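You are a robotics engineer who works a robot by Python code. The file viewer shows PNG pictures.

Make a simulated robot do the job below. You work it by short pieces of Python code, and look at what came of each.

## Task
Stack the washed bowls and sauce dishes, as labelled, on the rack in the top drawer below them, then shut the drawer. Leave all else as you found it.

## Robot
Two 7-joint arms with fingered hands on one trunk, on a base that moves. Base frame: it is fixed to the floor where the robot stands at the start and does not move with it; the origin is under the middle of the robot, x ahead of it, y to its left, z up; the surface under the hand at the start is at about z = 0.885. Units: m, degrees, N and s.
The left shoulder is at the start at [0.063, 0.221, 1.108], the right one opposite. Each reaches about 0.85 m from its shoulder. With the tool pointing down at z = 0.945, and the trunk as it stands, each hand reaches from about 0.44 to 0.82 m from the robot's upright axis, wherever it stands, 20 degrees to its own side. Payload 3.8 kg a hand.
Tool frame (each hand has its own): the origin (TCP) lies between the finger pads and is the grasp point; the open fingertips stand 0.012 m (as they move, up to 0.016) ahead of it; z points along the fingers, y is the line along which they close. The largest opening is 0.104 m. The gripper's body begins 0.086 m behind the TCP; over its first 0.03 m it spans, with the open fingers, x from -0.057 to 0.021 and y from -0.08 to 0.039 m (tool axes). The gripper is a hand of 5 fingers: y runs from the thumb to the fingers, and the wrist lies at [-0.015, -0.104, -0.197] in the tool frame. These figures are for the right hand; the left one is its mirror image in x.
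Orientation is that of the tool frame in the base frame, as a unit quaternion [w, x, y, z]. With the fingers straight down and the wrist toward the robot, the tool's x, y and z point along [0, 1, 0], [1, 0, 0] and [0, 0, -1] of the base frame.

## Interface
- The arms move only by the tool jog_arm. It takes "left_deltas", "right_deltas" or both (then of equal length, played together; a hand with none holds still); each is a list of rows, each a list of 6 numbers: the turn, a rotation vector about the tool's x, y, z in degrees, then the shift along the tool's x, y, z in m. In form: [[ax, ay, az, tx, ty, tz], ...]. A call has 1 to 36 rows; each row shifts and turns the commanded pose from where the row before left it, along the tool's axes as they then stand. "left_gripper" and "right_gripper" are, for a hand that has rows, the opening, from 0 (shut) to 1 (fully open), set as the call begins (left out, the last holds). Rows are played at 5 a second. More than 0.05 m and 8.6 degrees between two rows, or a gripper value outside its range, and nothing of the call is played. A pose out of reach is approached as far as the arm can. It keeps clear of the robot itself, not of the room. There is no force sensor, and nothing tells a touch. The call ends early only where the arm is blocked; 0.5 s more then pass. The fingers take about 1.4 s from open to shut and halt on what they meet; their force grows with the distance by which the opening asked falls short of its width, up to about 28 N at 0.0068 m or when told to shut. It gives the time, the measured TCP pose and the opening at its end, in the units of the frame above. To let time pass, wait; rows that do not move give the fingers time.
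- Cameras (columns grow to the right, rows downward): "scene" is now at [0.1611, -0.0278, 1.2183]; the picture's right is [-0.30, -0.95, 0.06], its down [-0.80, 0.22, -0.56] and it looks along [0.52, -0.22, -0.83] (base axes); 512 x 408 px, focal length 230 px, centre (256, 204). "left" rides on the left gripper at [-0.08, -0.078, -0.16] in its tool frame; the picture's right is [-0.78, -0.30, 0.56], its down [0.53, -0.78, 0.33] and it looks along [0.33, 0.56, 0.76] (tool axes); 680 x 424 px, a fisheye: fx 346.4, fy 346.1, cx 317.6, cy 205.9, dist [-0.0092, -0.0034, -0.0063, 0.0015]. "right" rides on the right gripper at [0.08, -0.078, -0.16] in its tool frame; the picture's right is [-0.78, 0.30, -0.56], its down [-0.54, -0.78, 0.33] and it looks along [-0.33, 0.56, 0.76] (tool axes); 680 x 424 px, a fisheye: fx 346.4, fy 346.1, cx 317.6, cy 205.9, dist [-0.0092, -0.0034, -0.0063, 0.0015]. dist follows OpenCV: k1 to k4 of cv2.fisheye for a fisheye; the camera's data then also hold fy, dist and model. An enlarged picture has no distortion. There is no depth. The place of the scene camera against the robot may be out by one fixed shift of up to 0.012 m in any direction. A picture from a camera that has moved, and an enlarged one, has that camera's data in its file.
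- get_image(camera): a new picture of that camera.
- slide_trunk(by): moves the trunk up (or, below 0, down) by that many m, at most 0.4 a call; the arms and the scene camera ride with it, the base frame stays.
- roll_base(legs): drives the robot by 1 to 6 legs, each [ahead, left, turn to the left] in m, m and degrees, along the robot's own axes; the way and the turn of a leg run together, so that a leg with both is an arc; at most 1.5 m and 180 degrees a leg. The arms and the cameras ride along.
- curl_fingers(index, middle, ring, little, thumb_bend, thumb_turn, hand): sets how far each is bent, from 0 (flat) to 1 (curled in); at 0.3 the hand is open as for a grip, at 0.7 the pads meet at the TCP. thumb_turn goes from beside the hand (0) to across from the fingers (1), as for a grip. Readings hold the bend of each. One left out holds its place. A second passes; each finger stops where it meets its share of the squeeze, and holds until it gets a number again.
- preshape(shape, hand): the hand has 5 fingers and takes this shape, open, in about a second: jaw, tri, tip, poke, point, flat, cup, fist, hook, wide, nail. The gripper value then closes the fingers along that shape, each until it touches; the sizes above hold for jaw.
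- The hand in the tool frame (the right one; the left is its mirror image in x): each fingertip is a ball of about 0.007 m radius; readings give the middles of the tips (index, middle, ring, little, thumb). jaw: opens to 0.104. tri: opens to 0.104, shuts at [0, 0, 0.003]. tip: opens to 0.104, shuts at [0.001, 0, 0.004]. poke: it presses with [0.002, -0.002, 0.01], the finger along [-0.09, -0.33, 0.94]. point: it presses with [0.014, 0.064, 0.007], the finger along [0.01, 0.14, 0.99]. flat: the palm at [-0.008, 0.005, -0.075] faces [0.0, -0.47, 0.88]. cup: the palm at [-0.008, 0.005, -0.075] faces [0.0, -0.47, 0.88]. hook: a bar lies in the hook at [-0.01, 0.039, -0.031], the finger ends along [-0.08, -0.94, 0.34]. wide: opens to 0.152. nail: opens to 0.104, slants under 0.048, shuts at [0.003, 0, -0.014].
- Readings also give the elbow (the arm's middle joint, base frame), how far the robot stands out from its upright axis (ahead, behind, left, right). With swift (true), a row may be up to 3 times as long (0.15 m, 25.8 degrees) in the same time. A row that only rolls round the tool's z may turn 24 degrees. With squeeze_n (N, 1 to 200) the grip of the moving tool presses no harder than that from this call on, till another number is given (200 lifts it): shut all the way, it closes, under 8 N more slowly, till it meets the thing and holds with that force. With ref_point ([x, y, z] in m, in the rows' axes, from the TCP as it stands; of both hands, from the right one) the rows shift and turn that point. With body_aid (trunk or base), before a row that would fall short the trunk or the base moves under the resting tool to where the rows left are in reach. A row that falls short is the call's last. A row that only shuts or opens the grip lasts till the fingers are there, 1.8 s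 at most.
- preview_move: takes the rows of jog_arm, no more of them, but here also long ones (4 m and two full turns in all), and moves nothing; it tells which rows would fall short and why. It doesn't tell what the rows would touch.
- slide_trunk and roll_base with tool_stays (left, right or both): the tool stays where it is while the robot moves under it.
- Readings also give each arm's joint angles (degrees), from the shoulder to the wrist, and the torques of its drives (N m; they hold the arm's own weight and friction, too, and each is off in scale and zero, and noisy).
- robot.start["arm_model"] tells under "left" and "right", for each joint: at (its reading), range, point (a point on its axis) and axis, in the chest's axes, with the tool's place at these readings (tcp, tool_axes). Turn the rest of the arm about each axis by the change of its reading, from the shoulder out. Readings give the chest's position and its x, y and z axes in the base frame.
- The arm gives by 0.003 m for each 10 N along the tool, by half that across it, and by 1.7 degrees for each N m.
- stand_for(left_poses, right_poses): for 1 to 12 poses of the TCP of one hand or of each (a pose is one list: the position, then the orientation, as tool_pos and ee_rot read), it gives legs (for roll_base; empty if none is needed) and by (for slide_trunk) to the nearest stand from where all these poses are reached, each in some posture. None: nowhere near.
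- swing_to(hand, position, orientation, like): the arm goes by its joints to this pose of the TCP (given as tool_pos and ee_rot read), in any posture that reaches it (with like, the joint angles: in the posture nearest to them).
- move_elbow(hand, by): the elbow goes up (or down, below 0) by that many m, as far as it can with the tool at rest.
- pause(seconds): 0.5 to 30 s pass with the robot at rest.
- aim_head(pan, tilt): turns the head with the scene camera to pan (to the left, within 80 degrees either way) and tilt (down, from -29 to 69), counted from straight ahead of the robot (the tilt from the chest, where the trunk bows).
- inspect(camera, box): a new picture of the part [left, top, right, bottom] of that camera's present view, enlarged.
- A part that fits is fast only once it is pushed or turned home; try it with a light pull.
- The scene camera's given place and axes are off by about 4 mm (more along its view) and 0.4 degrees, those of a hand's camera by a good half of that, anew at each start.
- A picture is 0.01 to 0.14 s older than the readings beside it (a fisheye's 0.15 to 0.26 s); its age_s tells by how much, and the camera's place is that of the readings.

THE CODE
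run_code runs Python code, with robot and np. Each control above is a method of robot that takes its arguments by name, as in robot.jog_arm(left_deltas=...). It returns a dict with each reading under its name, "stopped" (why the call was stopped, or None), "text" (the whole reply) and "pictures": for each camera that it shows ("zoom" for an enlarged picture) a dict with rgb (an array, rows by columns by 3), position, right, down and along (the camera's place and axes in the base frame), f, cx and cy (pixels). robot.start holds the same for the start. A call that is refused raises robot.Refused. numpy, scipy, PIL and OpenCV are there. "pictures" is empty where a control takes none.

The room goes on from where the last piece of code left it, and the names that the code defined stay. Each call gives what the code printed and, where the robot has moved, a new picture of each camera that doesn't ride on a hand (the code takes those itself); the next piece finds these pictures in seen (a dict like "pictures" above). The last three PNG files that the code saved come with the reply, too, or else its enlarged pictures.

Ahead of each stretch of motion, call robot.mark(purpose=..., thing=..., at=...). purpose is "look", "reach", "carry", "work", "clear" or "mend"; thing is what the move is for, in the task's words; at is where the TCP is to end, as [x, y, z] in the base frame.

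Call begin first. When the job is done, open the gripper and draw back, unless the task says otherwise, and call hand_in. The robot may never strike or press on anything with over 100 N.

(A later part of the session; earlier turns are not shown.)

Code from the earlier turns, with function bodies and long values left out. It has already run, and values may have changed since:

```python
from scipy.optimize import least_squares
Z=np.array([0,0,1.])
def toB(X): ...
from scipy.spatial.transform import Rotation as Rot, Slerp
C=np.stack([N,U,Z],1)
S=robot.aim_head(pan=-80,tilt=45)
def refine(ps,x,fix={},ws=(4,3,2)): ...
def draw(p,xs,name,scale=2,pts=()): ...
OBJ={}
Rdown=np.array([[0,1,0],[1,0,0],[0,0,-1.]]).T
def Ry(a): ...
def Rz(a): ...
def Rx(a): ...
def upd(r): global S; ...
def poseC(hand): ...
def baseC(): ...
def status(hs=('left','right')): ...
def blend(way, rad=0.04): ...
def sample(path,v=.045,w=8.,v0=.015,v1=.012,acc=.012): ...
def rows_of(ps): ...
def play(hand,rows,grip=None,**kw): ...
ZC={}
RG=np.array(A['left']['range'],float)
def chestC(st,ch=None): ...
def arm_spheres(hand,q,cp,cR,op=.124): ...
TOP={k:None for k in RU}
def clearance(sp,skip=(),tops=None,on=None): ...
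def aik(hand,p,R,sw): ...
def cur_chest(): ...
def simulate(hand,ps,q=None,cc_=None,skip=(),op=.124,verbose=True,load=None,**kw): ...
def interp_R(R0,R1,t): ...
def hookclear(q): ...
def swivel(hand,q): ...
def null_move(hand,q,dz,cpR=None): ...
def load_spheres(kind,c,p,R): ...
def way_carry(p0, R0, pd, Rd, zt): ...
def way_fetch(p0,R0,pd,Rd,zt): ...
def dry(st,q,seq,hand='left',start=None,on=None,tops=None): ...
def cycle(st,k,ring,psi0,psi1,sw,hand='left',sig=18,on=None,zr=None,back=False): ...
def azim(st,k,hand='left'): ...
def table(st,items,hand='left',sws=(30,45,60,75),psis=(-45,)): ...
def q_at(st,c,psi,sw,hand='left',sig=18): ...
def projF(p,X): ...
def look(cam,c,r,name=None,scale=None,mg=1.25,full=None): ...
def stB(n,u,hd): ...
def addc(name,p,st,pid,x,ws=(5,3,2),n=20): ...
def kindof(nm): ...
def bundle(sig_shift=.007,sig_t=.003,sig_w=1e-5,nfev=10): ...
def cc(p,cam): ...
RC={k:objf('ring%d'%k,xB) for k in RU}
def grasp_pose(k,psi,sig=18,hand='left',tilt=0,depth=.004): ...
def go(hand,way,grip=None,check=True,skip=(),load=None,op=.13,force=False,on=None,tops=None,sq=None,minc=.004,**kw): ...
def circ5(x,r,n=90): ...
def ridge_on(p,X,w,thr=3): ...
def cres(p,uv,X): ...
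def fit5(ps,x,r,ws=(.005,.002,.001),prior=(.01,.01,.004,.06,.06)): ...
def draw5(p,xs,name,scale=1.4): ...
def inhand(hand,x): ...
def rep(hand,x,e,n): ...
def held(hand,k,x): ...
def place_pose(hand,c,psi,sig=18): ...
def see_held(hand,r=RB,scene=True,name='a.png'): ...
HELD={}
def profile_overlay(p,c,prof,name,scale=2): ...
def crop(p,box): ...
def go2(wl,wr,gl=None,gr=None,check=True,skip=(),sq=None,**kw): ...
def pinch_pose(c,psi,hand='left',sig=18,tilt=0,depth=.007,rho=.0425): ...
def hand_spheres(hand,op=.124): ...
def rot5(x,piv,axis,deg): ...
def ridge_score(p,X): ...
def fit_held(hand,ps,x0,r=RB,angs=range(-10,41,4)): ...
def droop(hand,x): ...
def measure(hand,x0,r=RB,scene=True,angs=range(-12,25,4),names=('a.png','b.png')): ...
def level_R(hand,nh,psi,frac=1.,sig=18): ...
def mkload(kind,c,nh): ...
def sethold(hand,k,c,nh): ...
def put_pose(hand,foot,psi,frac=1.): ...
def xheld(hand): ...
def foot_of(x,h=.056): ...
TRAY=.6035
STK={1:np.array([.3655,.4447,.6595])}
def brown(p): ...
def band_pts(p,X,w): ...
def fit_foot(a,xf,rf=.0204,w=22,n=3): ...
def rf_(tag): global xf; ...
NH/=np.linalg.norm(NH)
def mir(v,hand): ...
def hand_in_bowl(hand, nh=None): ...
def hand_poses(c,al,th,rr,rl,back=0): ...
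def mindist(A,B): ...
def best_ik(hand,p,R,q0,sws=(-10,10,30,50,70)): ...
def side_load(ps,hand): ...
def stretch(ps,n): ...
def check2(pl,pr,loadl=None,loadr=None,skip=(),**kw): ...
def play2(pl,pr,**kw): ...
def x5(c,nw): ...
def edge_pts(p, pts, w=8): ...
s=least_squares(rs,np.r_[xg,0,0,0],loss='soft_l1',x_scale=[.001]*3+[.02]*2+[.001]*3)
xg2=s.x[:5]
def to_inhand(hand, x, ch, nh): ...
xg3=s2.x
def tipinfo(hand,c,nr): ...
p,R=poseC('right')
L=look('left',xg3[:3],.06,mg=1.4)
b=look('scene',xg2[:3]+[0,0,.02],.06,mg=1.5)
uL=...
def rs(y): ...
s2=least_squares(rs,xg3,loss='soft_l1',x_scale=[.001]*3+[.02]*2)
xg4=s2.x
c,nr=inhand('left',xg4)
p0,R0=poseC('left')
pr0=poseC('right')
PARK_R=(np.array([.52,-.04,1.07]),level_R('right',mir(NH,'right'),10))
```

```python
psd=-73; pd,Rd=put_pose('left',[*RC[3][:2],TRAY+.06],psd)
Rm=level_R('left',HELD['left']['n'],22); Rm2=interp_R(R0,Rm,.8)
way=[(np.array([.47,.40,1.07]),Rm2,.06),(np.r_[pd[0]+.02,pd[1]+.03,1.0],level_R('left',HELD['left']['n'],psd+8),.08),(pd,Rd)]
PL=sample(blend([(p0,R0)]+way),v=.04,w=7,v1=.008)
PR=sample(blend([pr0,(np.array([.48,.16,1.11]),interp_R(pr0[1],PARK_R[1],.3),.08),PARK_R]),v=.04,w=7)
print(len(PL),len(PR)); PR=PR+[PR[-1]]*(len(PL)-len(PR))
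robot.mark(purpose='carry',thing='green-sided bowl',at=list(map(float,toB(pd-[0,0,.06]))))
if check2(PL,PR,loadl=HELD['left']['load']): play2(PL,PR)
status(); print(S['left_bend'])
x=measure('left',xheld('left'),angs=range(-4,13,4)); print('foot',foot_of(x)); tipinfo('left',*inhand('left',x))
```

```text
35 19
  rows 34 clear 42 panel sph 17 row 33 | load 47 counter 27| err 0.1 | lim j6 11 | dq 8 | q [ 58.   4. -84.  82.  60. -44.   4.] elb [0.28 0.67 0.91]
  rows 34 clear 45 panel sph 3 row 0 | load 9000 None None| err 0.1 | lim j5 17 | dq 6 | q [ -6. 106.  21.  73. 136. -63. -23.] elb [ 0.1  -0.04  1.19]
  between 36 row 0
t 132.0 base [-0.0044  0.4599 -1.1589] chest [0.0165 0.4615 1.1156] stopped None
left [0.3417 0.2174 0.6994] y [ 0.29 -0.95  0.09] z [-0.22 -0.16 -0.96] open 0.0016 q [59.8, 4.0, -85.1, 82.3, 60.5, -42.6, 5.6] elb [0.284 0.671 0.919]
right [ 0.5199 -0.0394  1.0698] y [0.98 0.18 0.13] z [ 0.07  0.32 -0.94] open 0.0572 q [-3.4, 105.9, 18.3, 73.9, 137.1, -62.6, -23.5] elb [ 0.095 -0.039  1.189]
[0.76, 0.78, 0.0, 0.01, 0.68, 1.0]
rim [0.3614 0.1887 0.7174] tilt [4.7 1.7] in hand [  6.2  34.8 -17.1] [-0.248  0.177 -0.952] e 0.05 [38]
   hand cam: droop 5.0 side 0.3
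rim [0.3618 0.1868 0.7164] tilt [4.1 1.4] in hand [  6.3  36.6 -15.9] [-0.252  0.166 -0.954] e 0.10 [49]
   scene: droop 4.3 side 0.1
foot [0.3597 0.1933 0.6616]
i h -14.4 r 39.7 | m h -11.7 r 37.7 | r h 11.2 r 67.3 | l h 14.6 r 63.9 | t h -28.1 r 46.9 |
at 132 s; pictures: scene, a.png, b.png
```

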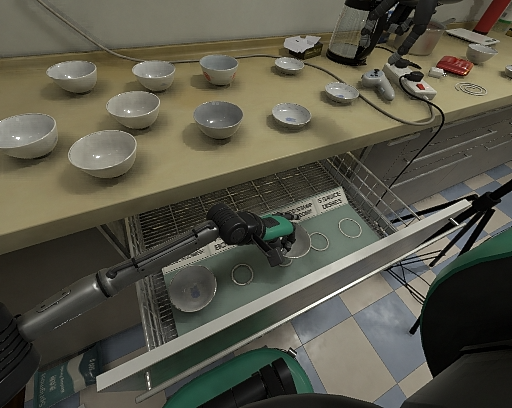

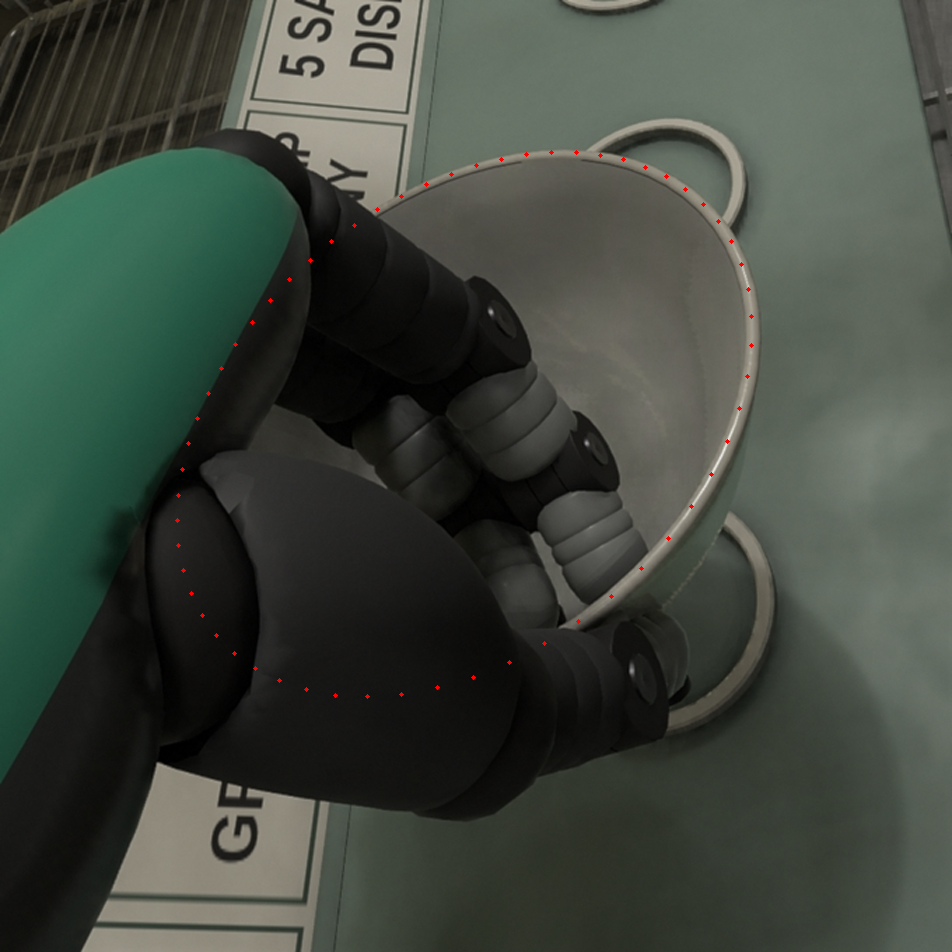

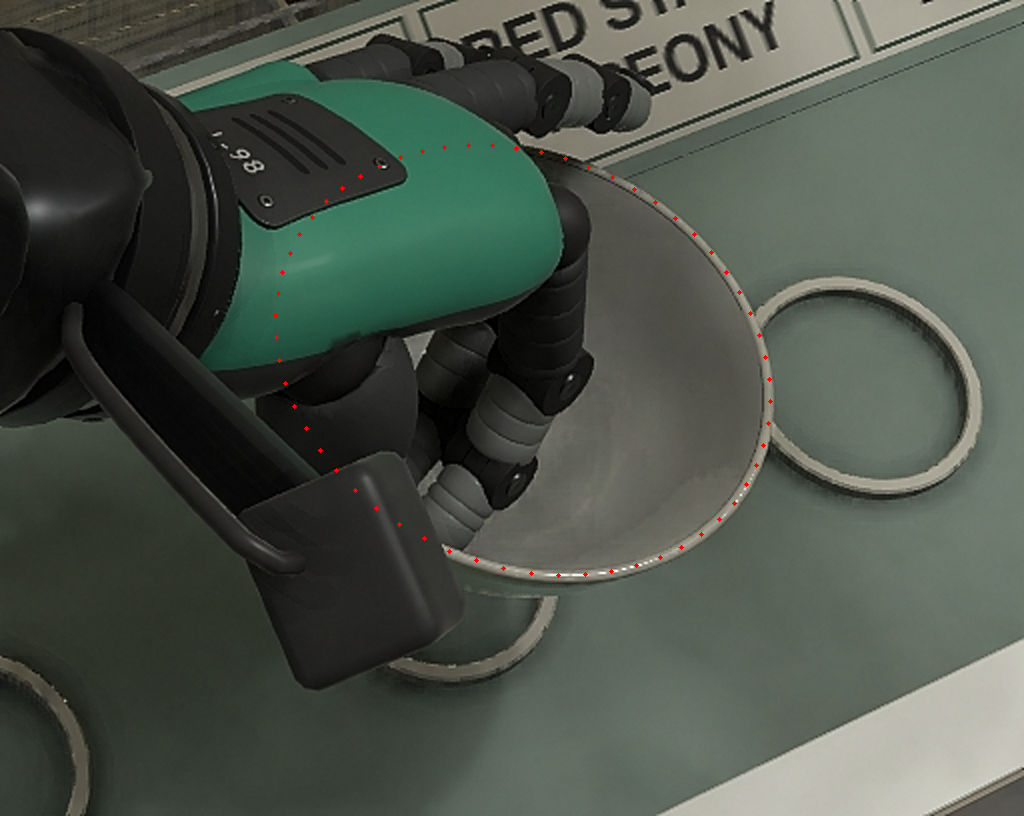

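```python
def see_ring(hand,k,name='a.png'):
    zr=look(hand,RC[k][:3],.034,mg=1.3); x0=RC[k].copy()
    xr,e,n=refine([zr],x0,{2:RC[k][2],3:RC[k][3]},(14,8,4))
    if name: draw(zr,[xr],name,1.3)
    print('ring',k,xr[:2],'nominal',RC[k][:2],'e %.2f'%e,n); return xr
xr=see_ring('left',3); see_ring('left',4,'b.png')
def final_pose(hand,x,tgt,frac=1.,dpsi=0):
    # tgt: where the middle of the foot is to stand
    p,R=poseC(hand); c,nh=inhand(hand,x); sethold(hand,HELD[hand]['k'],c,nh); nw=R@nh; ax=np.cross(nw,Z); s=np.linalg.norm(ax)
    R2=Rz(dpsi)@Rot.from_rotvec(ax/max(s,1e-9)*np.arcsin(s)*frac).as_matrix()@R
    return np.array(tgt)-R2@(c-nh*HELD[hand]['h']),R2
for fr,dp in ((1,0),(.7,0),(.8,-4),(1,-6)):
    pd,Rd=final_pose('left',x,[*xr[:2],TRAY-.001],fr,dp); p0,R0=poseC('left')
    print(fr,dp,end=''); simulate('left',sample(blend([(p0,R0),(pd+[0,0,.025],Rd,.015),(pd,Rd)]),v=.02,v1=.005),skip=('tray',))
```

```text
ring 3 [0.3608 0.1885] nominal [0.3626 0.1887] e 1.25 [37]
ring 4 [0.3603 0.0607] nominal [0.3632 0.0601] e 0.41 [39]
1 0  rows 5 clear 12 panel sph 17 row 4 | load 9000 None None| err 0.1 | lim j2 26 | dq 4 | q [ 54.   3. -87.  73.  65. -30.  -7.] elb [0.26 0.66 0.9 ]
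0.7 0  rows 5 clear 13 panel sph 17 row 3 | load 9000 None None| err 0.1 | lim j2 25 | dq 4 | q [ 55.   2. -87.  72.  64. -32.  -6.] elb [0.26 0.66 0.9 ]
0.8 -4  rows 5 clear 21 panel sph 17 row 2 | load 9000 None None| err 0.1 | lim j2 25 | dq 7 | q [ 55.   2. -86.  70.  73. -33. -17.] elb [0.27 0.66 0.9 ]
1 -6  rows 5 clear 24 panel sph 17 row 2 | load 9000 None None| err 0.1 | lim j2 25 | dq 10 | q [ 55.   2. -86.  69.  77. -34. -23.] elb [0.26 0.66 0.9 ]
at 132 s; pictures: a.png, b.png
```

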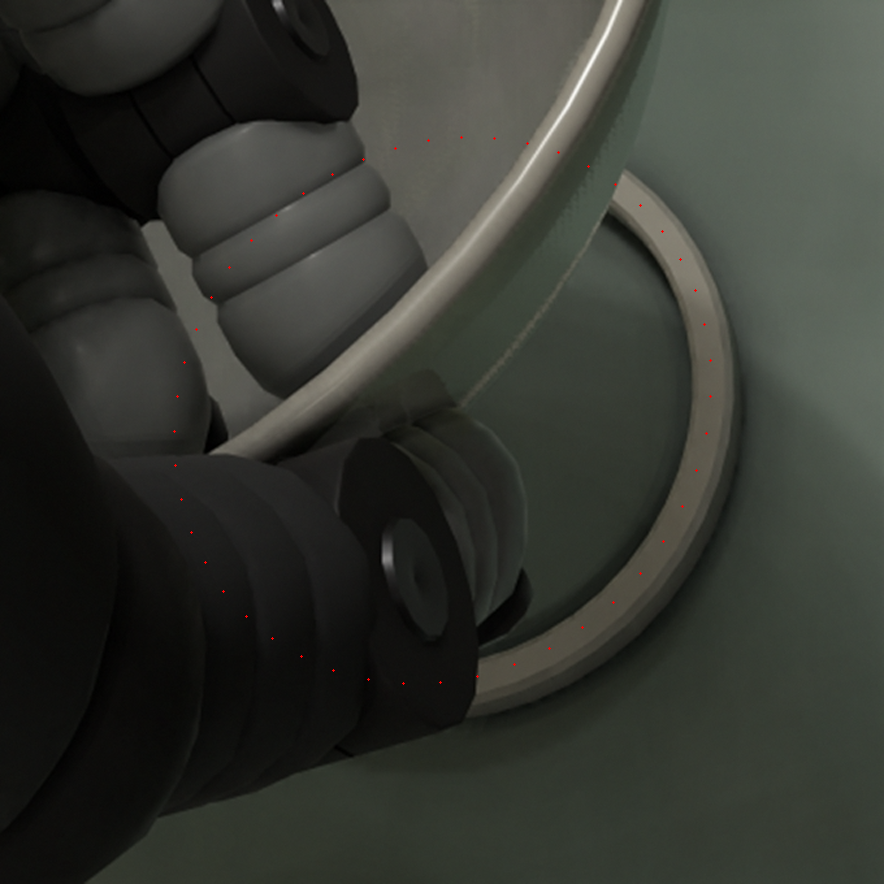

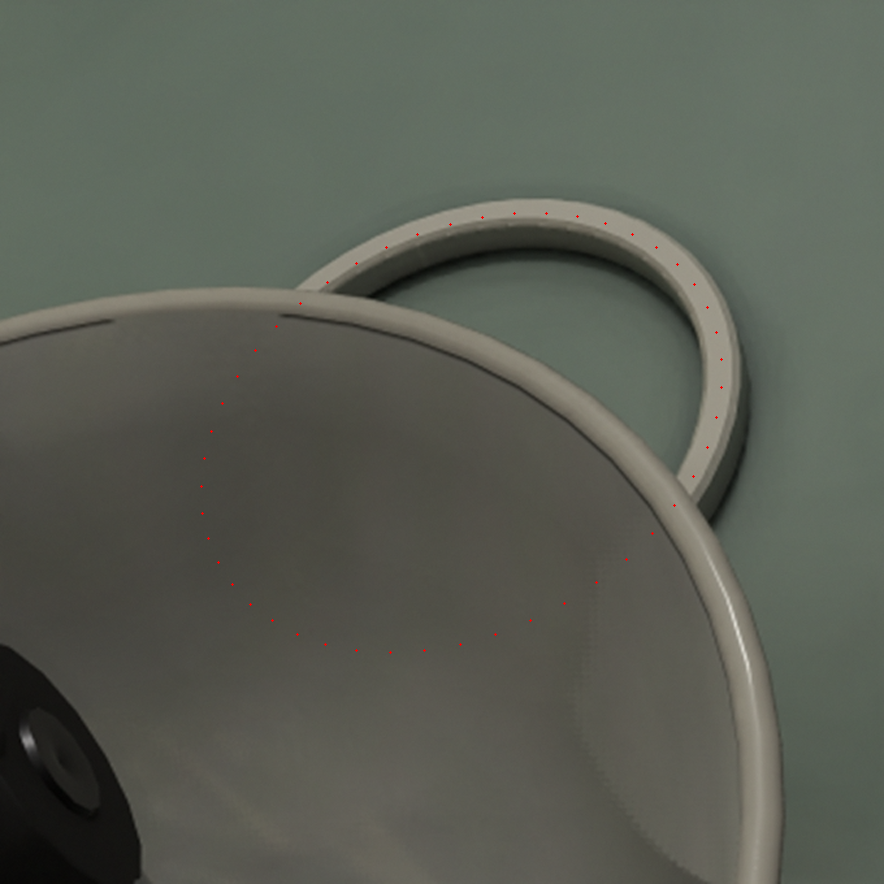

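```python
def lower(hand,x,tgt,frac=.9,dpsi=0,skip=('tray',),minc=.004):
    pd,Rd=final_pose(hand,x,tgt,frac,dpsi); p0,R0=poseC(hand); h=p0[2]-pd[2]
    ok=go(hand,[(pd+[0,0,min(.025,h*.5)],Rd,.015),(pd,Rd)],skip=skip,v=.02,v1=.005,v0=.015,minc=minc)
    print('asked',pd,'is',poseC(hand)[0],S[hand+'_joint torques'],S[hand+'_bend']); return ok
print(S['left_joint torques'])
if lower('left',x,[.361,.189,TRAY-.001],.9,-3):
    x=measure('left',xheld('left'),angs=range(-4,5,4)); print('foot',foot_of(x))
```

```text
[9.52, -5.82, 6.47, 3.57, 0.18, 1.32, -0.08]
  rows 5 clear 19 panel sph 17 row 3 | load 9000 None None| err 0.1 | lim j2 25 | dq 7 | q [ 55.   2. -87.  71.  71. -32. -15.] elb [0.26 0.66 0.9 ]
asked [0.3434 0.2169 0.6379] is [0.3428 0.2154 0.642 ] [7.74, -5.86, 4.1, 1.76, -0.21, 0.94, -0.27] [0.76, 0.78, 0.0, 0.01, 0.67, 1.0]
rim [0.362  0.1885 0.6632] tilt [-0.1 -0.6] in hand [  7.7  34.  -18. ] [-0.257  0.173 -0.951] e 0.03 [45]
   hand cam: droop -0.2 side -0.5
rim [0.3598 0.1869 0.6648] tilt [-1.6 -1.4] in hand [  4.9  35.3 -18.7] [-0.265  0.144 -0.954] e 0.08 [49]
   scene: droop -1.9 side -0.9
foot [0.3626 0.1884 0.6072]
at 133 s; pictures: scene, a.png, b.png
```

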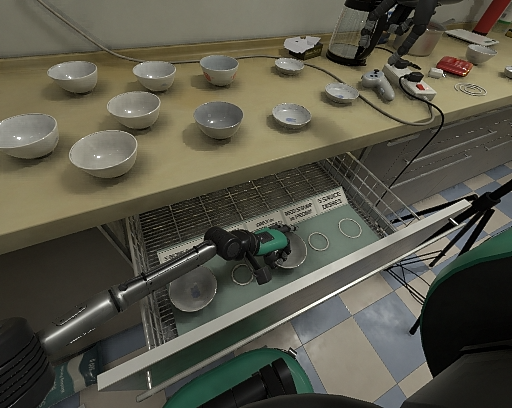

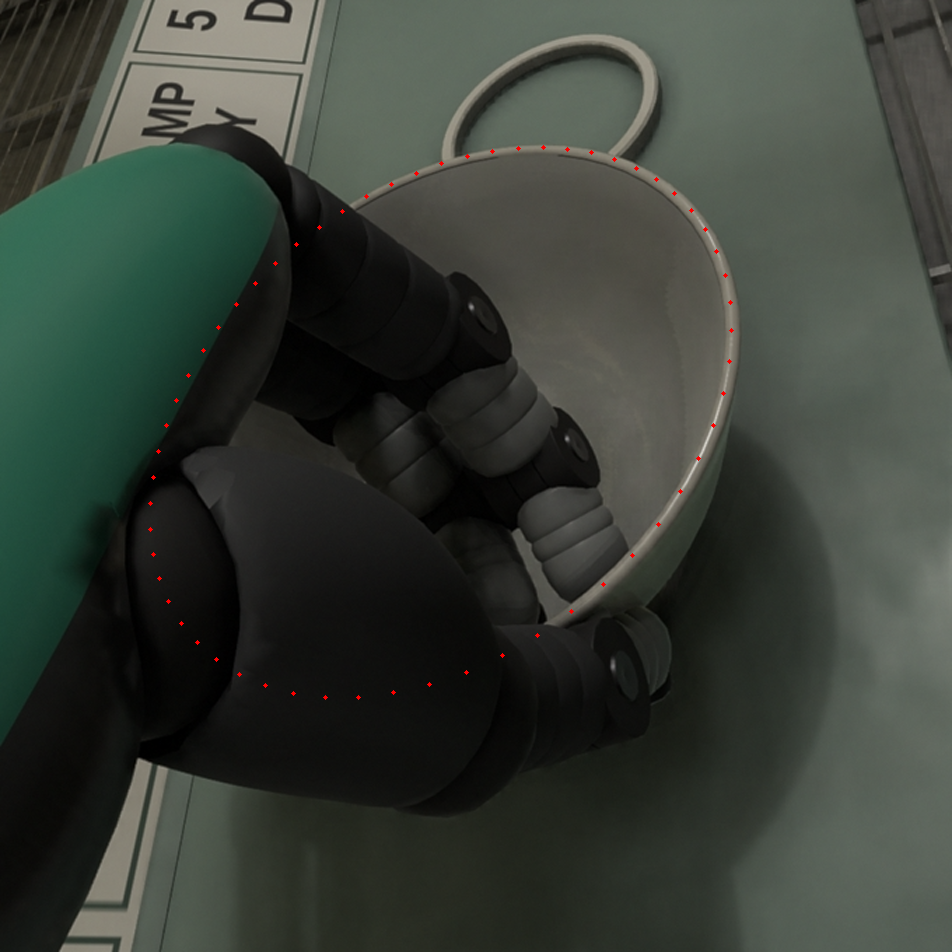

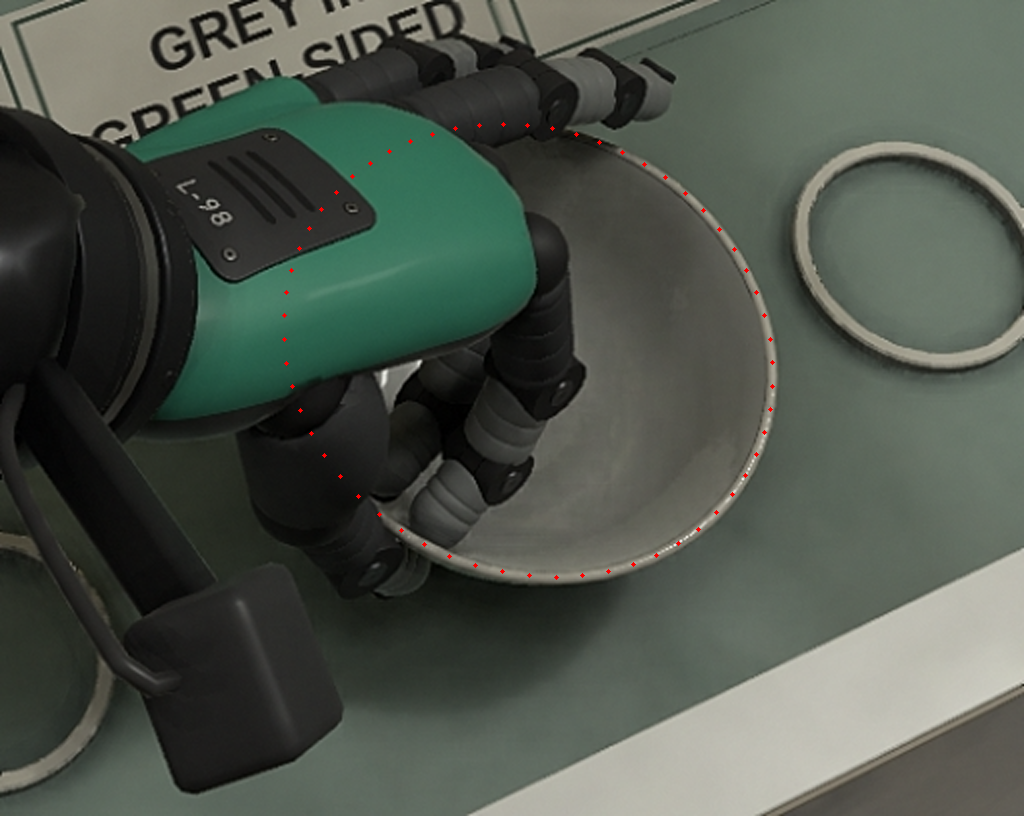

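```python
def release(hand,thing,th=.6):
    robot.mark(purpose='clear',thing=thing,at=list(map(float,toB(poseC(hand)[0]+[0,0,.1]))))
    upd(robot.curl_fingers(hand=hand,index=.735,middle=.745,thumb_bend=th)); print(S['time'],S[hand+'_bend'],np.round(np.array(S[hand+'_fingertips'])[[0,1,4]]*1000).tolist(),poseC(hand)[0])
release('left','green-sided bowl')
x=measure('left',x,angs=range(-4,5,4)); print('foot',foot_of(x))
```

```text
134.6 [0.73, 0.74, 0.0, 0.01, 0.49, 1.0] [[-6.0, 1.0, -0.0], [11.0, -0.0, -4.0], [-0.0, -22.0, 3.0]] [0.3429 0.2159 0.6378]
rim [0.3634 0.1874 0.6617] tilt [0.  0.1] in hand [  7.9  36.3 -20.6] [-0.246  0.174 -0.954] e 0.05 [46]
   hand cam: droop 0.0 side 0.1
rim [0.3591 0.1865 0.661 ] tilt [-0.6 -0.3] in hand [  3.9  36.  -18.8] [-0.252  0.161 -0.954] e 0.07 [52]
   scene: droop -0.7 side -0.2
foot [0.3632 0.1874 0.6057]
at 135 s; pictures: scene, a.png, b.png
```

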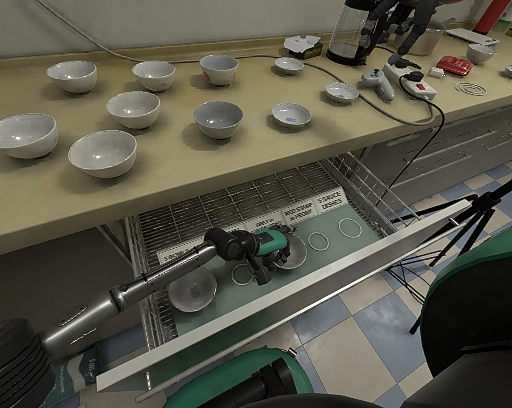

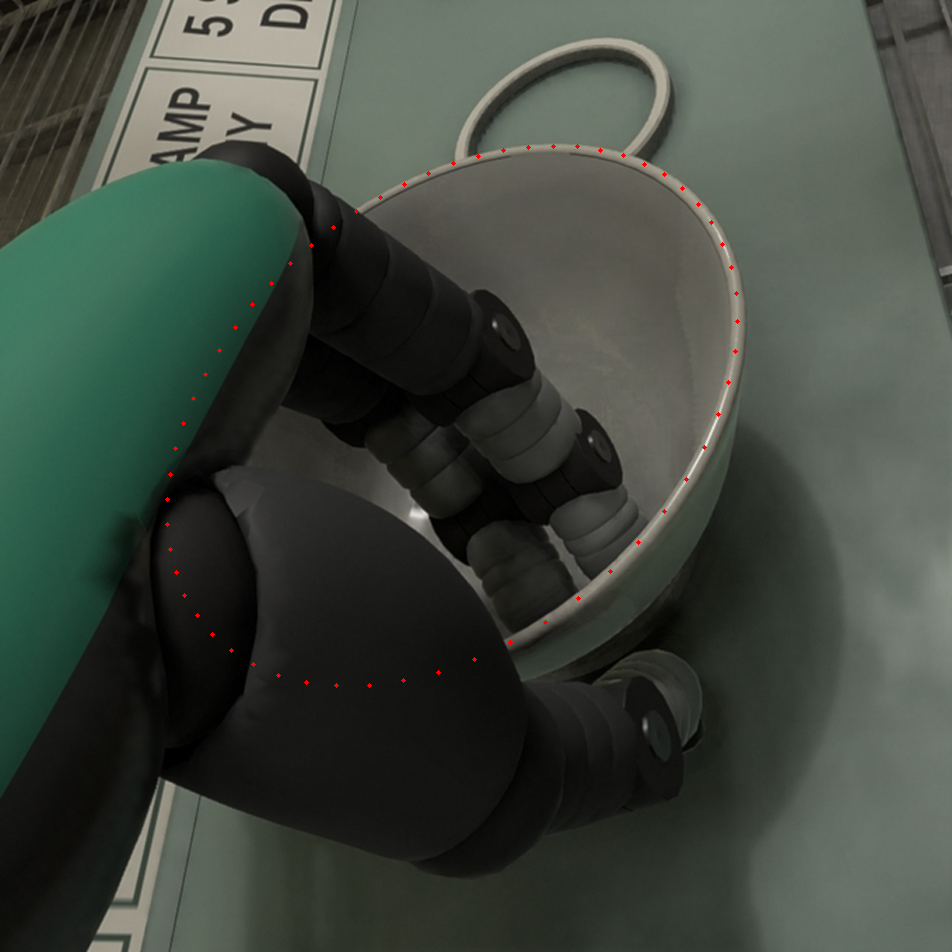

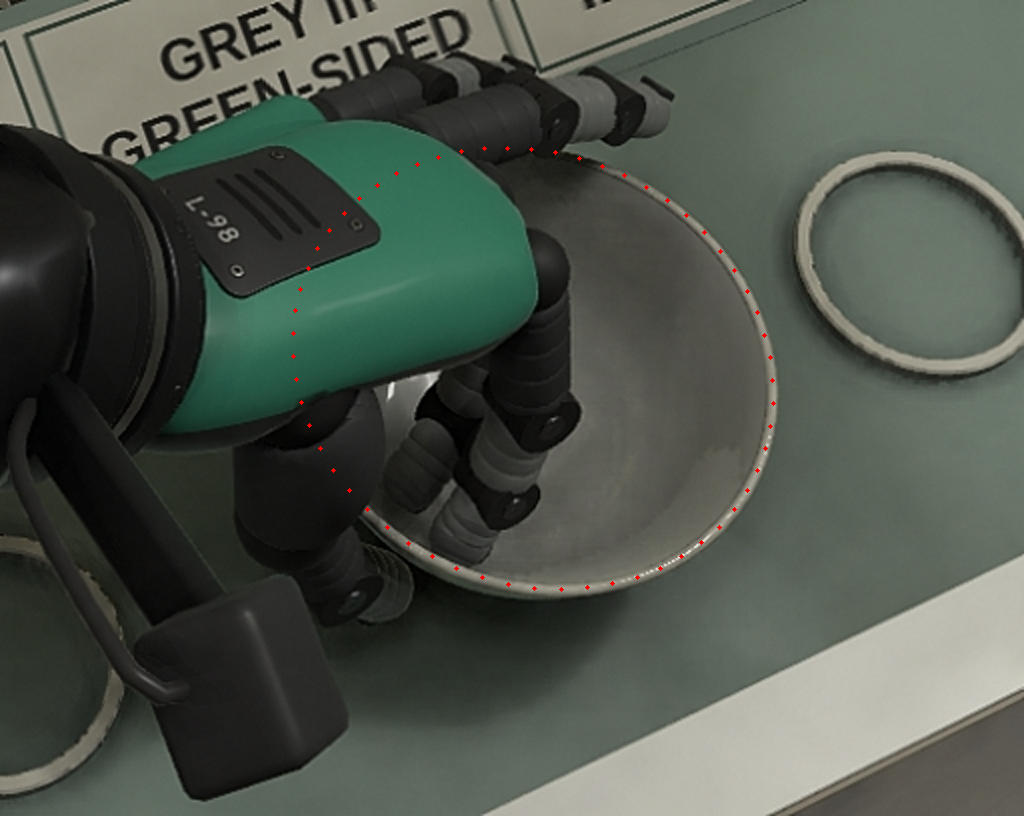

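```python
TOP[3]=.6615; STK[3]=np.array([.362,.1873,.6615]); HELD.pop('left',None)
def hand_spheres(hand,op=.124):
    m=1 if hand=='right' else -1; a=np.array([0,.6018,.7987]); W=np.array([-.015,-.1044,-.1973])
    L=[(*W,.036),(*(W+a*.03),.034),(*(W+a*.055),.034),(*(W+a*.08),.033),(.084,-.085,-.169,.019),(.05,-.084,-.168,.012),
       (-.015,-.02,-.1,.03),(-.003,.01,-.082,.02),(-.035,.005,-.085,.02),(0,.03,-.066,.014),(-.02,.03,-.066,.014),(-.04,.026,-.07,.013),
       (0,-.026,-.066,.019),(0,-.038,-.046,.012),(.001,-.040,-.016,.0095),(0,-.035,.003,.0078)]
    L+=[(.005,-.002,-.002,.007),(.007,.009,-.013,.009),(.009,.019,-.036,.01),(-.01,-.002,-.006,.007),(-.01,.009,-.015,.009),(-.01,.02,-.036,.01),
        (-.033,.097,-.024,.0075),(-.031,.08,-.035,.009),(-.029,.06,-.05,.01),(-.053,.076,-.037,.007),(-.047,.05,-.055,.009)]
    L=np.array(L); L[:,0]*=m; return L
PM=np.array([.0025,-.004,-.009])
def grip_geo(hand,sig,dr,h=.0125,r=.0395,dx=.003):
    nh=Rdown.T@Rx(sig)@Ry(dr)@Z if False else (Rx(-sig)@Ry(-dr)@Rdown).T@Z
    e=np.array([0,1.,0]); e=e-nh*(e@nh); e/=np.linalg.norm(e); t=np.cross(e,nh); t*=np.sign(t[0])
    return mir(PM+r*e+h*nh+dx*t,hand),mir(nh,hand)
print(grip_geo('left',14.5,10),grip_geo('left',24,9))
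def R_for(hand,nh,psi):
    # tool orientation in which the piece is level and the pinch-to-centre line has azimuth psi
    e=np.array([0,1.,0]); e=e-nh*(e@nh); e/=np.linalg.norm(e); Bh=np.stack([e,np.cross(nh,e),nh],1); return Rz(psi)@Bh.T
def static(hand,p,R,st,sws,skip=(),on=None,tops=None):
    cp,cR=chestC(np.array(st,float)); best=None
    for sw in sws:
        for q in aik(hand,cR.T@(p-cp),cR.T@R,sw):
            if q[5]>0: continue
            mg=np.minimum(q-RG[:,0],RG[:,1]-q).min(); c=clearance(arm_spheres(hand,q,cp,cR),skip=skip,on=on,tops=tops)
            sc=min(c[0],.02)+min(mg,10)*.001
            if best is None or sc>best[0]: best=(sc,c,mg,sw,q)
    return best
def show(b): return 'none' if b is None else '%.0f %s/%s mg%.0f sw%d'%(b[1][0]*1000,b[1][1],b[1][2],b[2],b[3])
st=(-.005,.46,0)
for k,lv,tops in ((2,1,{1:.66,3:.66}),(2,2,{1:.66,3:.66}),(2,2,{1:.674,3:.66}),(1,2,{2:.70}),(1,3,{2:.70}),(1,4,{2:.70}),(3,2,{2:.66}),(3,2,{2:.70}),(4,1,{3:.66}),(4,1,{3:.675})):
    print('ring',k,'level',lv,tops)
    for sig in (18,24):
        ch,nh=grip_geo('left',sig,9); row=[]
        for psi in (-55,-62,-70,-78):
            R=R_for('left',nh,psi); p=np.r_[RC[k][:2],.6605+.014*(lv-1)]-R@ch
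            row.append('%d: '%psi+show(static('left',p,R,st,(20,35,50,65),skip=('tray',),on=[],tops=tops)))
        print('   ',sig,' | '.join(row))
```

```text
(array([ 0.004 ,  0.037 , -0.0153]), array([-0.2504,  0.1681, -0.9534])) (array([ 0.0025,  0.0369, -0.0164]), array([-0.4067,  0.1429, -0.9023]))
ring 2 level 1 {1: 0.66, 3: 0.66}
    18 -55: -9 panel/17 mg44 sw65 | -62: 4 panel/17 mg47 sw65 | -70: -1 s1/27 mg35 sw20 | -78: -8 s1/27 mg32 sw20
    24 -55: 7 panel/17 mg47 sw65 | -62: 4 s1/26 mg50 sw65 | -70: -1 s1/27 mg33 sw20 | -78: -8 s1/27 mg30 sw20
ring 2 level 2 {1: 0.66, 3: 0.66}
    18 -55: -9 panel/17 mg42 sw65 | -62: 4 panel/17 mg45 sw65 | -70: -0 s1/27 mg35 sw20 | -78: -7 s1/27 mg48 sw65
    24 -55: 7 panel/17 mg45 sw65 | -62: 8 s1/27 mg43 sw35 | -70: -1 s1/27 mg33 sw20 | -78: -7 s1/27 mg46 sw65
ring 2 level 2 {1: 0.674, 3: 0.66}
    18 -55: -9 panel/17 mg42 sw65 | -62: 4 panel/17 mg45 sw65 | -70: -1 s1/27 mg35 sw20 | -78: -8 s1/27 mg32 sw20
    24 -55: 7 panel/17 mg45 sw65 | -62: 4 s1/26 mg48 sw65 | -70: -1 s1/27 mg33 sw20 | -78: -8 s1/27 mg31 sw20
ring 1 level 2 {2: 0.7}
    18 -55: -9 sideL/19 mg32 sw20 | -62: -10 sideL/19 mg35 sw20 | -70: -9 sideL/19 mg40 sw20 | -78: -6 sideL/19 mg35 sw20
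    24 -55: -14 sideL/19 mg36 sw20 | -62: -14 sideL/19 mg40 sw20 | -70: -12 sideL/19 mg37 sw20 | -78: -8 sideL/19 mg31 sw20
ring 1 level 3 {2: 0.7}
    18 -55: -1 panel/17 mg30 sw65 | -62: -1 sideL/19 mg33 sw65 | -70: -1 sideL/19 mg38 sw65 | -78: 1 sideL/19 mg34 sw20
    24 -55: -7 sideL/19 mg33 sw65 | -62: -7 sideL/19 mg37 sw65 | -70: -5 sideL/19 mg36 sw20 | -78: -3 sideL/19 mg30 sw20
ring 1 level 4 {2: 0.7}
    18 -55: 10 sideL/19 mg27 sw65 | -62: 10 sideL/19 mg31 sw65 | -70: 8 sideL/26 mg35 sw20 | -78: 6 sideL/26 mg32 sw20
    24 -55: 5 sideL/19 mg31 sw65 | -62: 5 sideL/19 mg35 sw65 | -70: 6 sideL/19 mg40 sw65 | -78: 6 sideL/26 mg28 sw20
ring 3 level 2 {2: 0.66}
    18 -55: -9 panel/17 mg28 sw65 | -62: 4 panel/17 mg27 sw65 | -70: -0 s2/27 mg26 sw50 | -78: -7 s2/27 mg24 sw65
    24 -55: 7 panel/17 mg28 sw65 | -62: 8 s2/27 mg27 sw50 | -70: -1 s2/27 mg25 sw50 | -78: -7 s2/27 mg22 sw65
ring 3 level 2 {2: 0.7}
    18 -55: -9 panel/17 mg28 sw65 | -62: -5 s2/25 mg27 sw50 | -70: -12 s2/26 mg23 sw35 | -78: -17 s2/26 mg21 sw35
    24 -55: -5 s2/25 mg28 sw50 | -62: -9 s2/25 mg27 sw65 | -70: -14 s2/26 mg22 sw35 | -78: -18 s2/26 mg19 sw35
ring 4 level 1 {3: 0.66}
    18 -55: none | -62: none | -70: none | -78: none
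    24 -55: none | -62: none | -70: none | -78: none
ring 4 level 1 {3: 0.675}
    18 -55: none | -62: none | -70: none | -78: none
    24 -55: none | -62: none | -70: none | -78: none
at 135 s; pictures: none, as the robot has not moved
```

```python
def pick_pose(hand,k,psi,sig=22,dr=2,c=None,h=.0135,r=.038):
    ch,nh=grip_geo(hand,sig,dr,h,r,.001); R=R_for(hand,nh,psi); return np.array(OBJ[k][:3] if c is None else c)-R@ch,R
def reach_tab(hand,k,st,drs=(2,10,20,30),psis=range(-60,61,15),sig=22):
    cp,cR=chestC(np.array(st,float)); sh=cp+cR@ZC[hand][2][1]
    for dr in drs:
        row=[]
        for psi in psis:
            p,R=pick_pose(hand,k,psi,sig,dr); b=static(hand,p,R,st,(10,35,60),skip=(k,))
            if b: row.append('%d:%.0f/q4=%.0f'%(psi,b[1][0]*1000,b[4][3]))
        print(hand,k,dr,' '.join(row))
st=baseC()
for hand,k in (('right','Bf2'),('left','Wb'),('right','Wb'),('right','Bf'),('left','L1'),('left','dL'),('right','fu'),('right','dB')): reach_tab(hand,k,st)
def quat(R): q=Rot.from_matrix(C@R).as_quat(); return [float(q[3]),*map(float,q[:3])]
for hand,k,psi in (('left','Wb',-20),('right','Bf2',20),('left','Red',0)):
    p,R=pick_pose(hand,k,psi,22,8); r=robot.stand_for(**{hand+'_poses':[[*map(float,toB(p)),*quat(R)]]}); print(k,r['text'])
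```

```text
right Bf2 2 
right Bf2 10 
right Bf2 20 
right Bf2 30 -30:12/q4=20 -15:12/q4=34 0:12/q4=21
left Wb 2 
left Wb 10 
left Wb 20 
left Wb 30 
right Wb 2 
right Wb 10 
right Wb 20 
right Wb 30 
right Bf 2 -15:23/q4=50 0:23/q4=56 15:23/q4=54 30:23/q4=44
right Bf 10 -15:20/q4=56 0:20/q4=63 15:20/q4=63 30:20/q4=55 45:20/q4=36
right Bf 20 -15:15/q4=62 0:15/q4=70 15:15/q4=71 30:15/q4=64 45:15/q4=48
right Bf 30 -15:12/q4=66 0:12/q4=75 15:12/q4=76 30:12/q4=69 45:12/q4=54
left L1 2 -30:-18/q4=24 -15:6/q4=55 0:23/q4=73 15:23/q4=86 30:23/q4=96 45:23/q4=102 60:23/q4=105
left L1 10 -30:-28/q4=27 -15:1/q4=59 0:20/q4=77 15:20/q4=91 30:20/q4=101 45:20/q4=107 60:20/q4=109
left L1 20 -30:-39/q4=26 -15:-6/q4=61 0:15/q4=81 15:15/q4=95 30:15/q4=106 45:15/q4=112 60:15/q4=114
left L1 30 -15:-13/q4=60 0:12/q4=81 15:12/q4=97 30:12/q4=108 45:12/q4=115 60:12/q4=116
left dL 2 -60:-5/q4=41 -45:-5/q4=61 -30:-5/q4=77 -15:-5/q4=91 0:-5/q4=102 15:-5/q4=111 30:-5/q4=116 45:-5/q4=119 60:-5/q4=118
left dL 10 -60:-9/q4=38 -45:-9/q4=62 -30:-9/q4=79 -15:-9/q4=94 0:-9/q4=106 15:-9/q4=115 30:-9/q4=121 45:-9/q4=123 60:-9/q4=120
left dL 20 -60:-14/q4=31 -45:-14/q4=60 -30:-14/q4=80 -15:-14/q4=96 0:-14/q4=108 15:-14/q4=118 30:-14/q4=124 45:-14/q4=126 60:-14/q4=123
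left dL 30 -45:-17/q4=57 -30:-17/q4=78 -15:-17/q4=95 0:-17/q4=109 15:-17/q4=120 30:-17/q4=126 45:-17/q4=128 60:-17/q4=124
right fu 2 
right fu 10 -30:24/q4=21
right fu 20 -45:20/q4=32 -30:20/q4=41 -15:20/q4=36
right fu 30 -45:17/q4=42 -30:16/q4=50 -15:16/q4=46 0:16/q4=22
right dB 2 
right dB 10 
right dB 20 
right dB 30 
Wb legs: [[0.15, 0.3, 0.0], [0.0, 0.0, -60.0]]
by: 0.0
Bf2 legs: [[0.15, 0.3, 0.0], [0.0, 0.0, 15.0]]
by: -0.1
Red legs: [[0.15, 0.375, 0.0], [0.0, 0.0, -15.0]]
by: -0.1
at 135 s; pictures: scene
```

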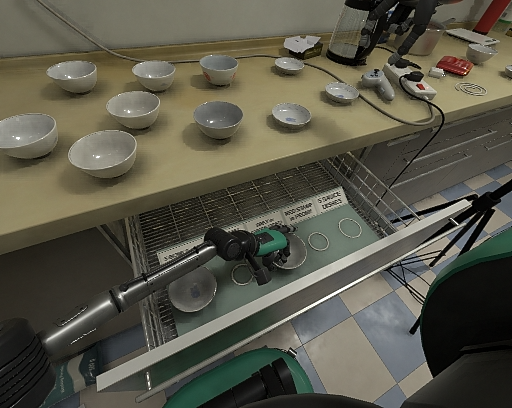

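```python
for hand,k,psi,dr in (('right','Bf2',-10,4),('right','Bf2',-10,15),('right','fu',-25,2),('left','Wb',10,10),('right','dB',-30,10)):
    p,R=pick_pose(hand,k,psi,22,dr); p0,R0=poseC(hand)
    way=[(p0,R0)]+([(p0+[0,0,.35],R0)] if hand=='left' else [])+[(p,R)]
    r=robot.preview_move(**{hand+'_deltas':rows_of(way)}); print(k,dr,r['text'][:900],'\n')
print(robot.start['text'][:2500] if 'text' in robot.start else robot.start.keys())
```

```text
Bf2 4 right hand would fall short: row 1 (row 1: joint 1, 2 at its end (1 is at the shoulder); short by 0.158 m and 6.0 degrees; the last pose is in reach with the trunk moved by -0.15 m; with body_aid the robot looks for a place from which the rows are in reach)
right fingertips at the last pose, as now bent (base frame): [[0.943, 0.165, 0.922], [0.937, 0.15, 0.915], [0.88, 0.134, 0.961], [0.874, 0.123, 0.963], [0.873, 0.186, 0.915]] 

Bf2 15 right hand would fall short: row 1 (row 1: joint 1, 2 at its end (1 is at the shoulder); short by 0.136 m and 5.0 degrees; the last pose is in reach with the trunk moved by -0.05 m; with body_aid the robot looks for a place from which the rows are in reach)
right fingertips at the last pose, as now bent (base frame): [[0.944, 0.165, 0.929], [0.939, 0.149, 0.922], [0.875, 0.136, 0.959], [0.868, 0.125, 0.961], [0.876, 0.185, 0.909]] 

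fu 2 right hand would fall short: row 1 (row 1: joint 1, 2 at its end (1 is at the shoulder); short by 0.081 m and 7.0 degrees; the last pose is in reach with the trunk moved by -0.1 m; with body_aid the robot looks for a place from which the rows are in reach)
right fingertips at the last pose, as now bent (base frame): [[0.889, -0.01, 0.925], [0.879, -0.023, 0.918], [0.821, -0.024, 0.965], [0.812, -0.034, 0.967], [0.827, 0.029, 0.92]] 

Wb 10 left hand would fall short: row 2 (row 2: the arm is stretched; short by 0.098 m and 13.0 degrees; no clear posture reaches the last pose from here; it does with the base 0.1 m ahead and 0.0 to the left and the trunk moved by -0.15; with body_aid the robot looks for a place from which the rows are in reach)
left fingertips at the last pose, as now bent (base frame): [[0.991, 0.317, 0.925], [0.994, 0.334, 0.921], [1.09, 0.356, 0.947], [1.07, 0.38, 0.948], [0.972, 0.322, 0.916]] 

dB 10 right hand would fall short: row 1 (row 1: joint 1, 5 at its end (1 is at the shoulder); short by 0.142 m and 15.0 degrees; no clear posture reaches the last pose from here; it does with the base 0.1 m ahead and 0.0 to the left and the trunk moved by -0.15; with body_aid the robot looks for a place from which the rows are in reach)
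right fingertips at the last pose, as now bent (base frame): [[0.847, -0.267, 0.896], [0.837, -0.28, 0.889], [0.774, -0.272, 0.93], [0.765, -0.28, 0.932], [0.789, -0.224, 0.881]] 

time: 0.0
left_tool_pos: [0.4022, 0.2202, 0.8246]
left_ee_rot: [-0.001, 0.707, 0.707, 0.0]
left_opening: 0.1038
left_shape: jaw
left_bend: [0.3, 0.3, 0.3, 0.3, 0.3, 0.97]
left_fingertips: [[-0.0059, 0.0584, 0.0035], [0.0113, 0.0592, 0.0038], [0.028, 0.0596, -0.0004], [0.043, 0.0571, -0.0188], [0.0004, -0.059, 0.0023]]
left_joint angles: [0.5, 24.5, -1.2, 143.8, 15.5, -93.7, 20.2]
left_joint torques: [4.17, 3.33, 2.63, 3.69, -0.28, 0.97, -0.06]
left_elbow: [0.045, 0.3402, 0.8397]
right_tool_pos: [0.5352, -0.2615, 0.9377]
right_ee_rot: [0.0, 0.707, 0.707, 0.0]
right_opening: 0.1035
right_shape: jaw
right_bend: [0.3, 0.3, 0.3, 0.3, 0.3, 0.97]
right_fingertips: [[0.0057, 0.0581, 0.003], [-0.0112, 0.0593, 0.0042], [-0.0284, 0.0594, -0.0009], [-0.0426, 0.056, -0.0194], [-0.0004, -0.0592, 0.0024]]
right_joint angles: [49.1, 54.5, -24.0, 117.6, 48.9, -89.8, 35.9]
right_joint torques: [13.44, 4.73, 5.63, 3.47, -0.6, 0.79, 0.01]
right_elbow: [0.1996, -0.4574, 0.9832]
trunk travel left (down, up): [-0.19, 0.266]
robot x, y, heading: [0.0, -0.0052, 0.1]
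stands out: [0.611, 0.317, 0.409, 0.532]
chest position: [0.0242, -0.0005, 1.1151]
chest axes: [[0.9827, 0.0, -0.1854], [0.0, 1.0, 0.0], [0.1854, 0.0, 0.9827]]
head pan, tilt: [-18.0, 45.6]
at 135 s; pictures: scene
```

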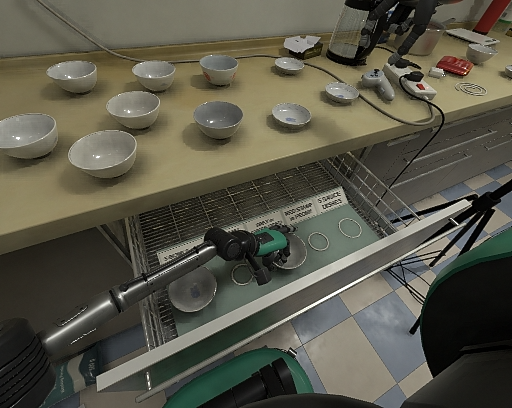

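```python
def nmax(hd): return float(np.interp(abs(hd),[0,10,20,45,60,75],[-.005,-.023,-.033,-.044,-.03,-.005]))
def place_static(hand,k,z,st,tops,psi=61,sig=23,dr=9,sws=(20,35,50,65,80)):
    ch,nh=grip_geo(hand,sig,dr); R=R_for(hand,nh,psi*(1 if hand=='right' else -1)); p=np.r_[RC[k][:2],z]-R@ch
    cp,cR=chestC(np.array(st,float)); out=[]
    for sw in sws:
        for q in aik(hand,cR.T@(p-cp),cR.T@R,sw):
            mg=np.minimum(q-RG[:,0],RG[:,1]-q).min(); c=clearance(arm_spheres(hand,q,cp,cR)[:13],skip=('tray',),on=[],tops=tops)
            if q[5]<0 and c[0]>.005 and mg>3: out.append('%d(%.0f,q1 %.0f,q4 %.0f)'%(sw,c[0]*1000,q[0],q[3]))
    return ' '.join(out)
def best_pick(hand,k,st,drs=(2,6,10,15,20,25),q4=28,sig=22):
    for dr in drs:
        r=[]
        for psi in range(-75,76,10):
            p,R=pick_pose(hand,k,psi,sig,dr); b=static(hand,p,R,st,(10,35),skip=(k,'counter'))
            if b and b[4][3]>q4 and b[1][0]>.004: r.append((b[4][3],psi))
        if r: return 'dr%d psi%d q4=%.0f'%(dr,max(r)[1],max(r)[0])
    return '-'
for u0,hd in ((.46,0),(.55,0),(.48,10),(.53,10),(.45,20),(.5,20),(.42,30),(.4,40)):
    st=(nmax(hd),u0,hd); print(st,'Bf2',best_pick('right','Bf2',st),'| Wb',best_pick('right','Wb',st),'| ring1',place_static('right',1,.688,st,{2:.69}))
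for u0,hd in ((.72,-60),(.78,-60),(.7,-40),(.65,-30),(.6,-20)):
    st=(nmax(hd),u0,hd); print(st,'Bf2',best_pick('left','Bf2',st),'| Wb',best_pick('left','Wb',st),'| Red',best_pick('left','Red',st),'| ring1',place_static('left',1,.702,st,{2:.70},58,18,sws=(-10,5,20,35,50,65,80)))
```

```text
(-0.005, 0.46, 0) Bf2 dr25 psi-15 q4=31 | Wb - | ring1 65(8,q1 28,q4 109) 80(39,q1 47,q4 109)
(-0.005, 0.55, 0) Bf2 dr20 psi-25 q4=32 | Wb - | ring1 80(22,q1 23,q4 108)
(-0.023, 0.48, 10) Bf2 dr15 psi-15 q4=37 | Wb - | ring1 65(8,q1 3,q4 112) 80(34,q1 18,q4 112)
(-0.023, 0.53, 10) Bf2 dr10 psi-25 q4=32 | Wb - | ring1 80(24,q1 -0,q4 111)
(-0.033, 0.45, 20) Bf2 dr2 psi-25 q4=32 | Wb - | ring1 65(10,q1 -12,q4 116) 80(40,q1 -5,q4 116)
(-0.033, 0.5, 20) Bf2 dr2 psi-25 q4=37 | Wb - | ring1 80(27,q1 -21,q4 115)
(-0.0374, 0.42, 30) Bf2 dr2 psi-25 q4=50 | Wb - | ring1 65(13,q1 -26,q4 120) 80(44,q1 -25,q4 120)
(-0.0418, 0.4, 40) Bf2 dr2 psi-25 q4=61 | Wb dr25 psi-5 q4=31 | ring1 65(15,q1 -38,q4 123) 80(43,q1 -41,q4 123)
(-0.03, 0.72, -60) Bf2 dr10 psi-5 q4=34 | Wb dr2 psi15 q4=46 | Red dr10 psi55 q4=34 | ring1 -10(56,q1 -17,q4 126) 5(58,q1 -20,q4 126) 20(55,q1 -21,q4 126) 35(53,q1 -21,q4 126) 50(54,q1 -20,q4 126) 65(57,q1 -15,q4 126) 80(44,q1 -3,q4 126)
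(-0.03, 0.78, -60) Bf2 - | Wb dr2 psi5 q4=30 | Red dr6 psi55 q4=33 | ring1 -10(58,q1 -9,q4 119) 5(56,q1 -9,q4 119) 20(54,q1 -9,q4 119) 35(53,q1 -6,q4 119) 50(55,q1 -1,q4 119) 65(33,q1 9,q4 119) 80(26,q1 29,q4 119)
(-0.0418, 0.7, -40) Bf2 - | Wb dr20 psi5 q4=29 | Red dr25 psi45 q4=30 | ring1 -10(56,q1 -6,q4 116) 5(57,q1 -4,q4 116) 20(55,q1 -1,q4 116) 35(54,q1 5,q4 116) 50(54,q1 14,q4 116) 65(56,q1 29,q4 116) 80(58,q1 50,q4 116)
(-0.0374, 0.65, -30) Bf2 - | Wb - | Red - | ring1 -10(52,q1 -6,q4 116) 5(59,q1 -3,q4 116) 20(56,q1 1,q4 116) 35(54,q1 8,q4 116) 50(53,q1 18,q4 116) 65(54,q1 34,q4 116) 80(58,q1 55,q4 116)
(-0.033, 0.6, -20) Bf2 - | Wb - | Red - | ring1 -10(44,q1 -5,q4 115) 5(55,q1 -2,q4 115) 20(58,q1 3,q4 115) 35(55,q1 11,q4 115) 50(54,q1 22,q4 115) 65(53,q1 38,q4 115) 80(55,q1 58,q4 115)
at 135 s; pictures: none, as the robot has not moved
```

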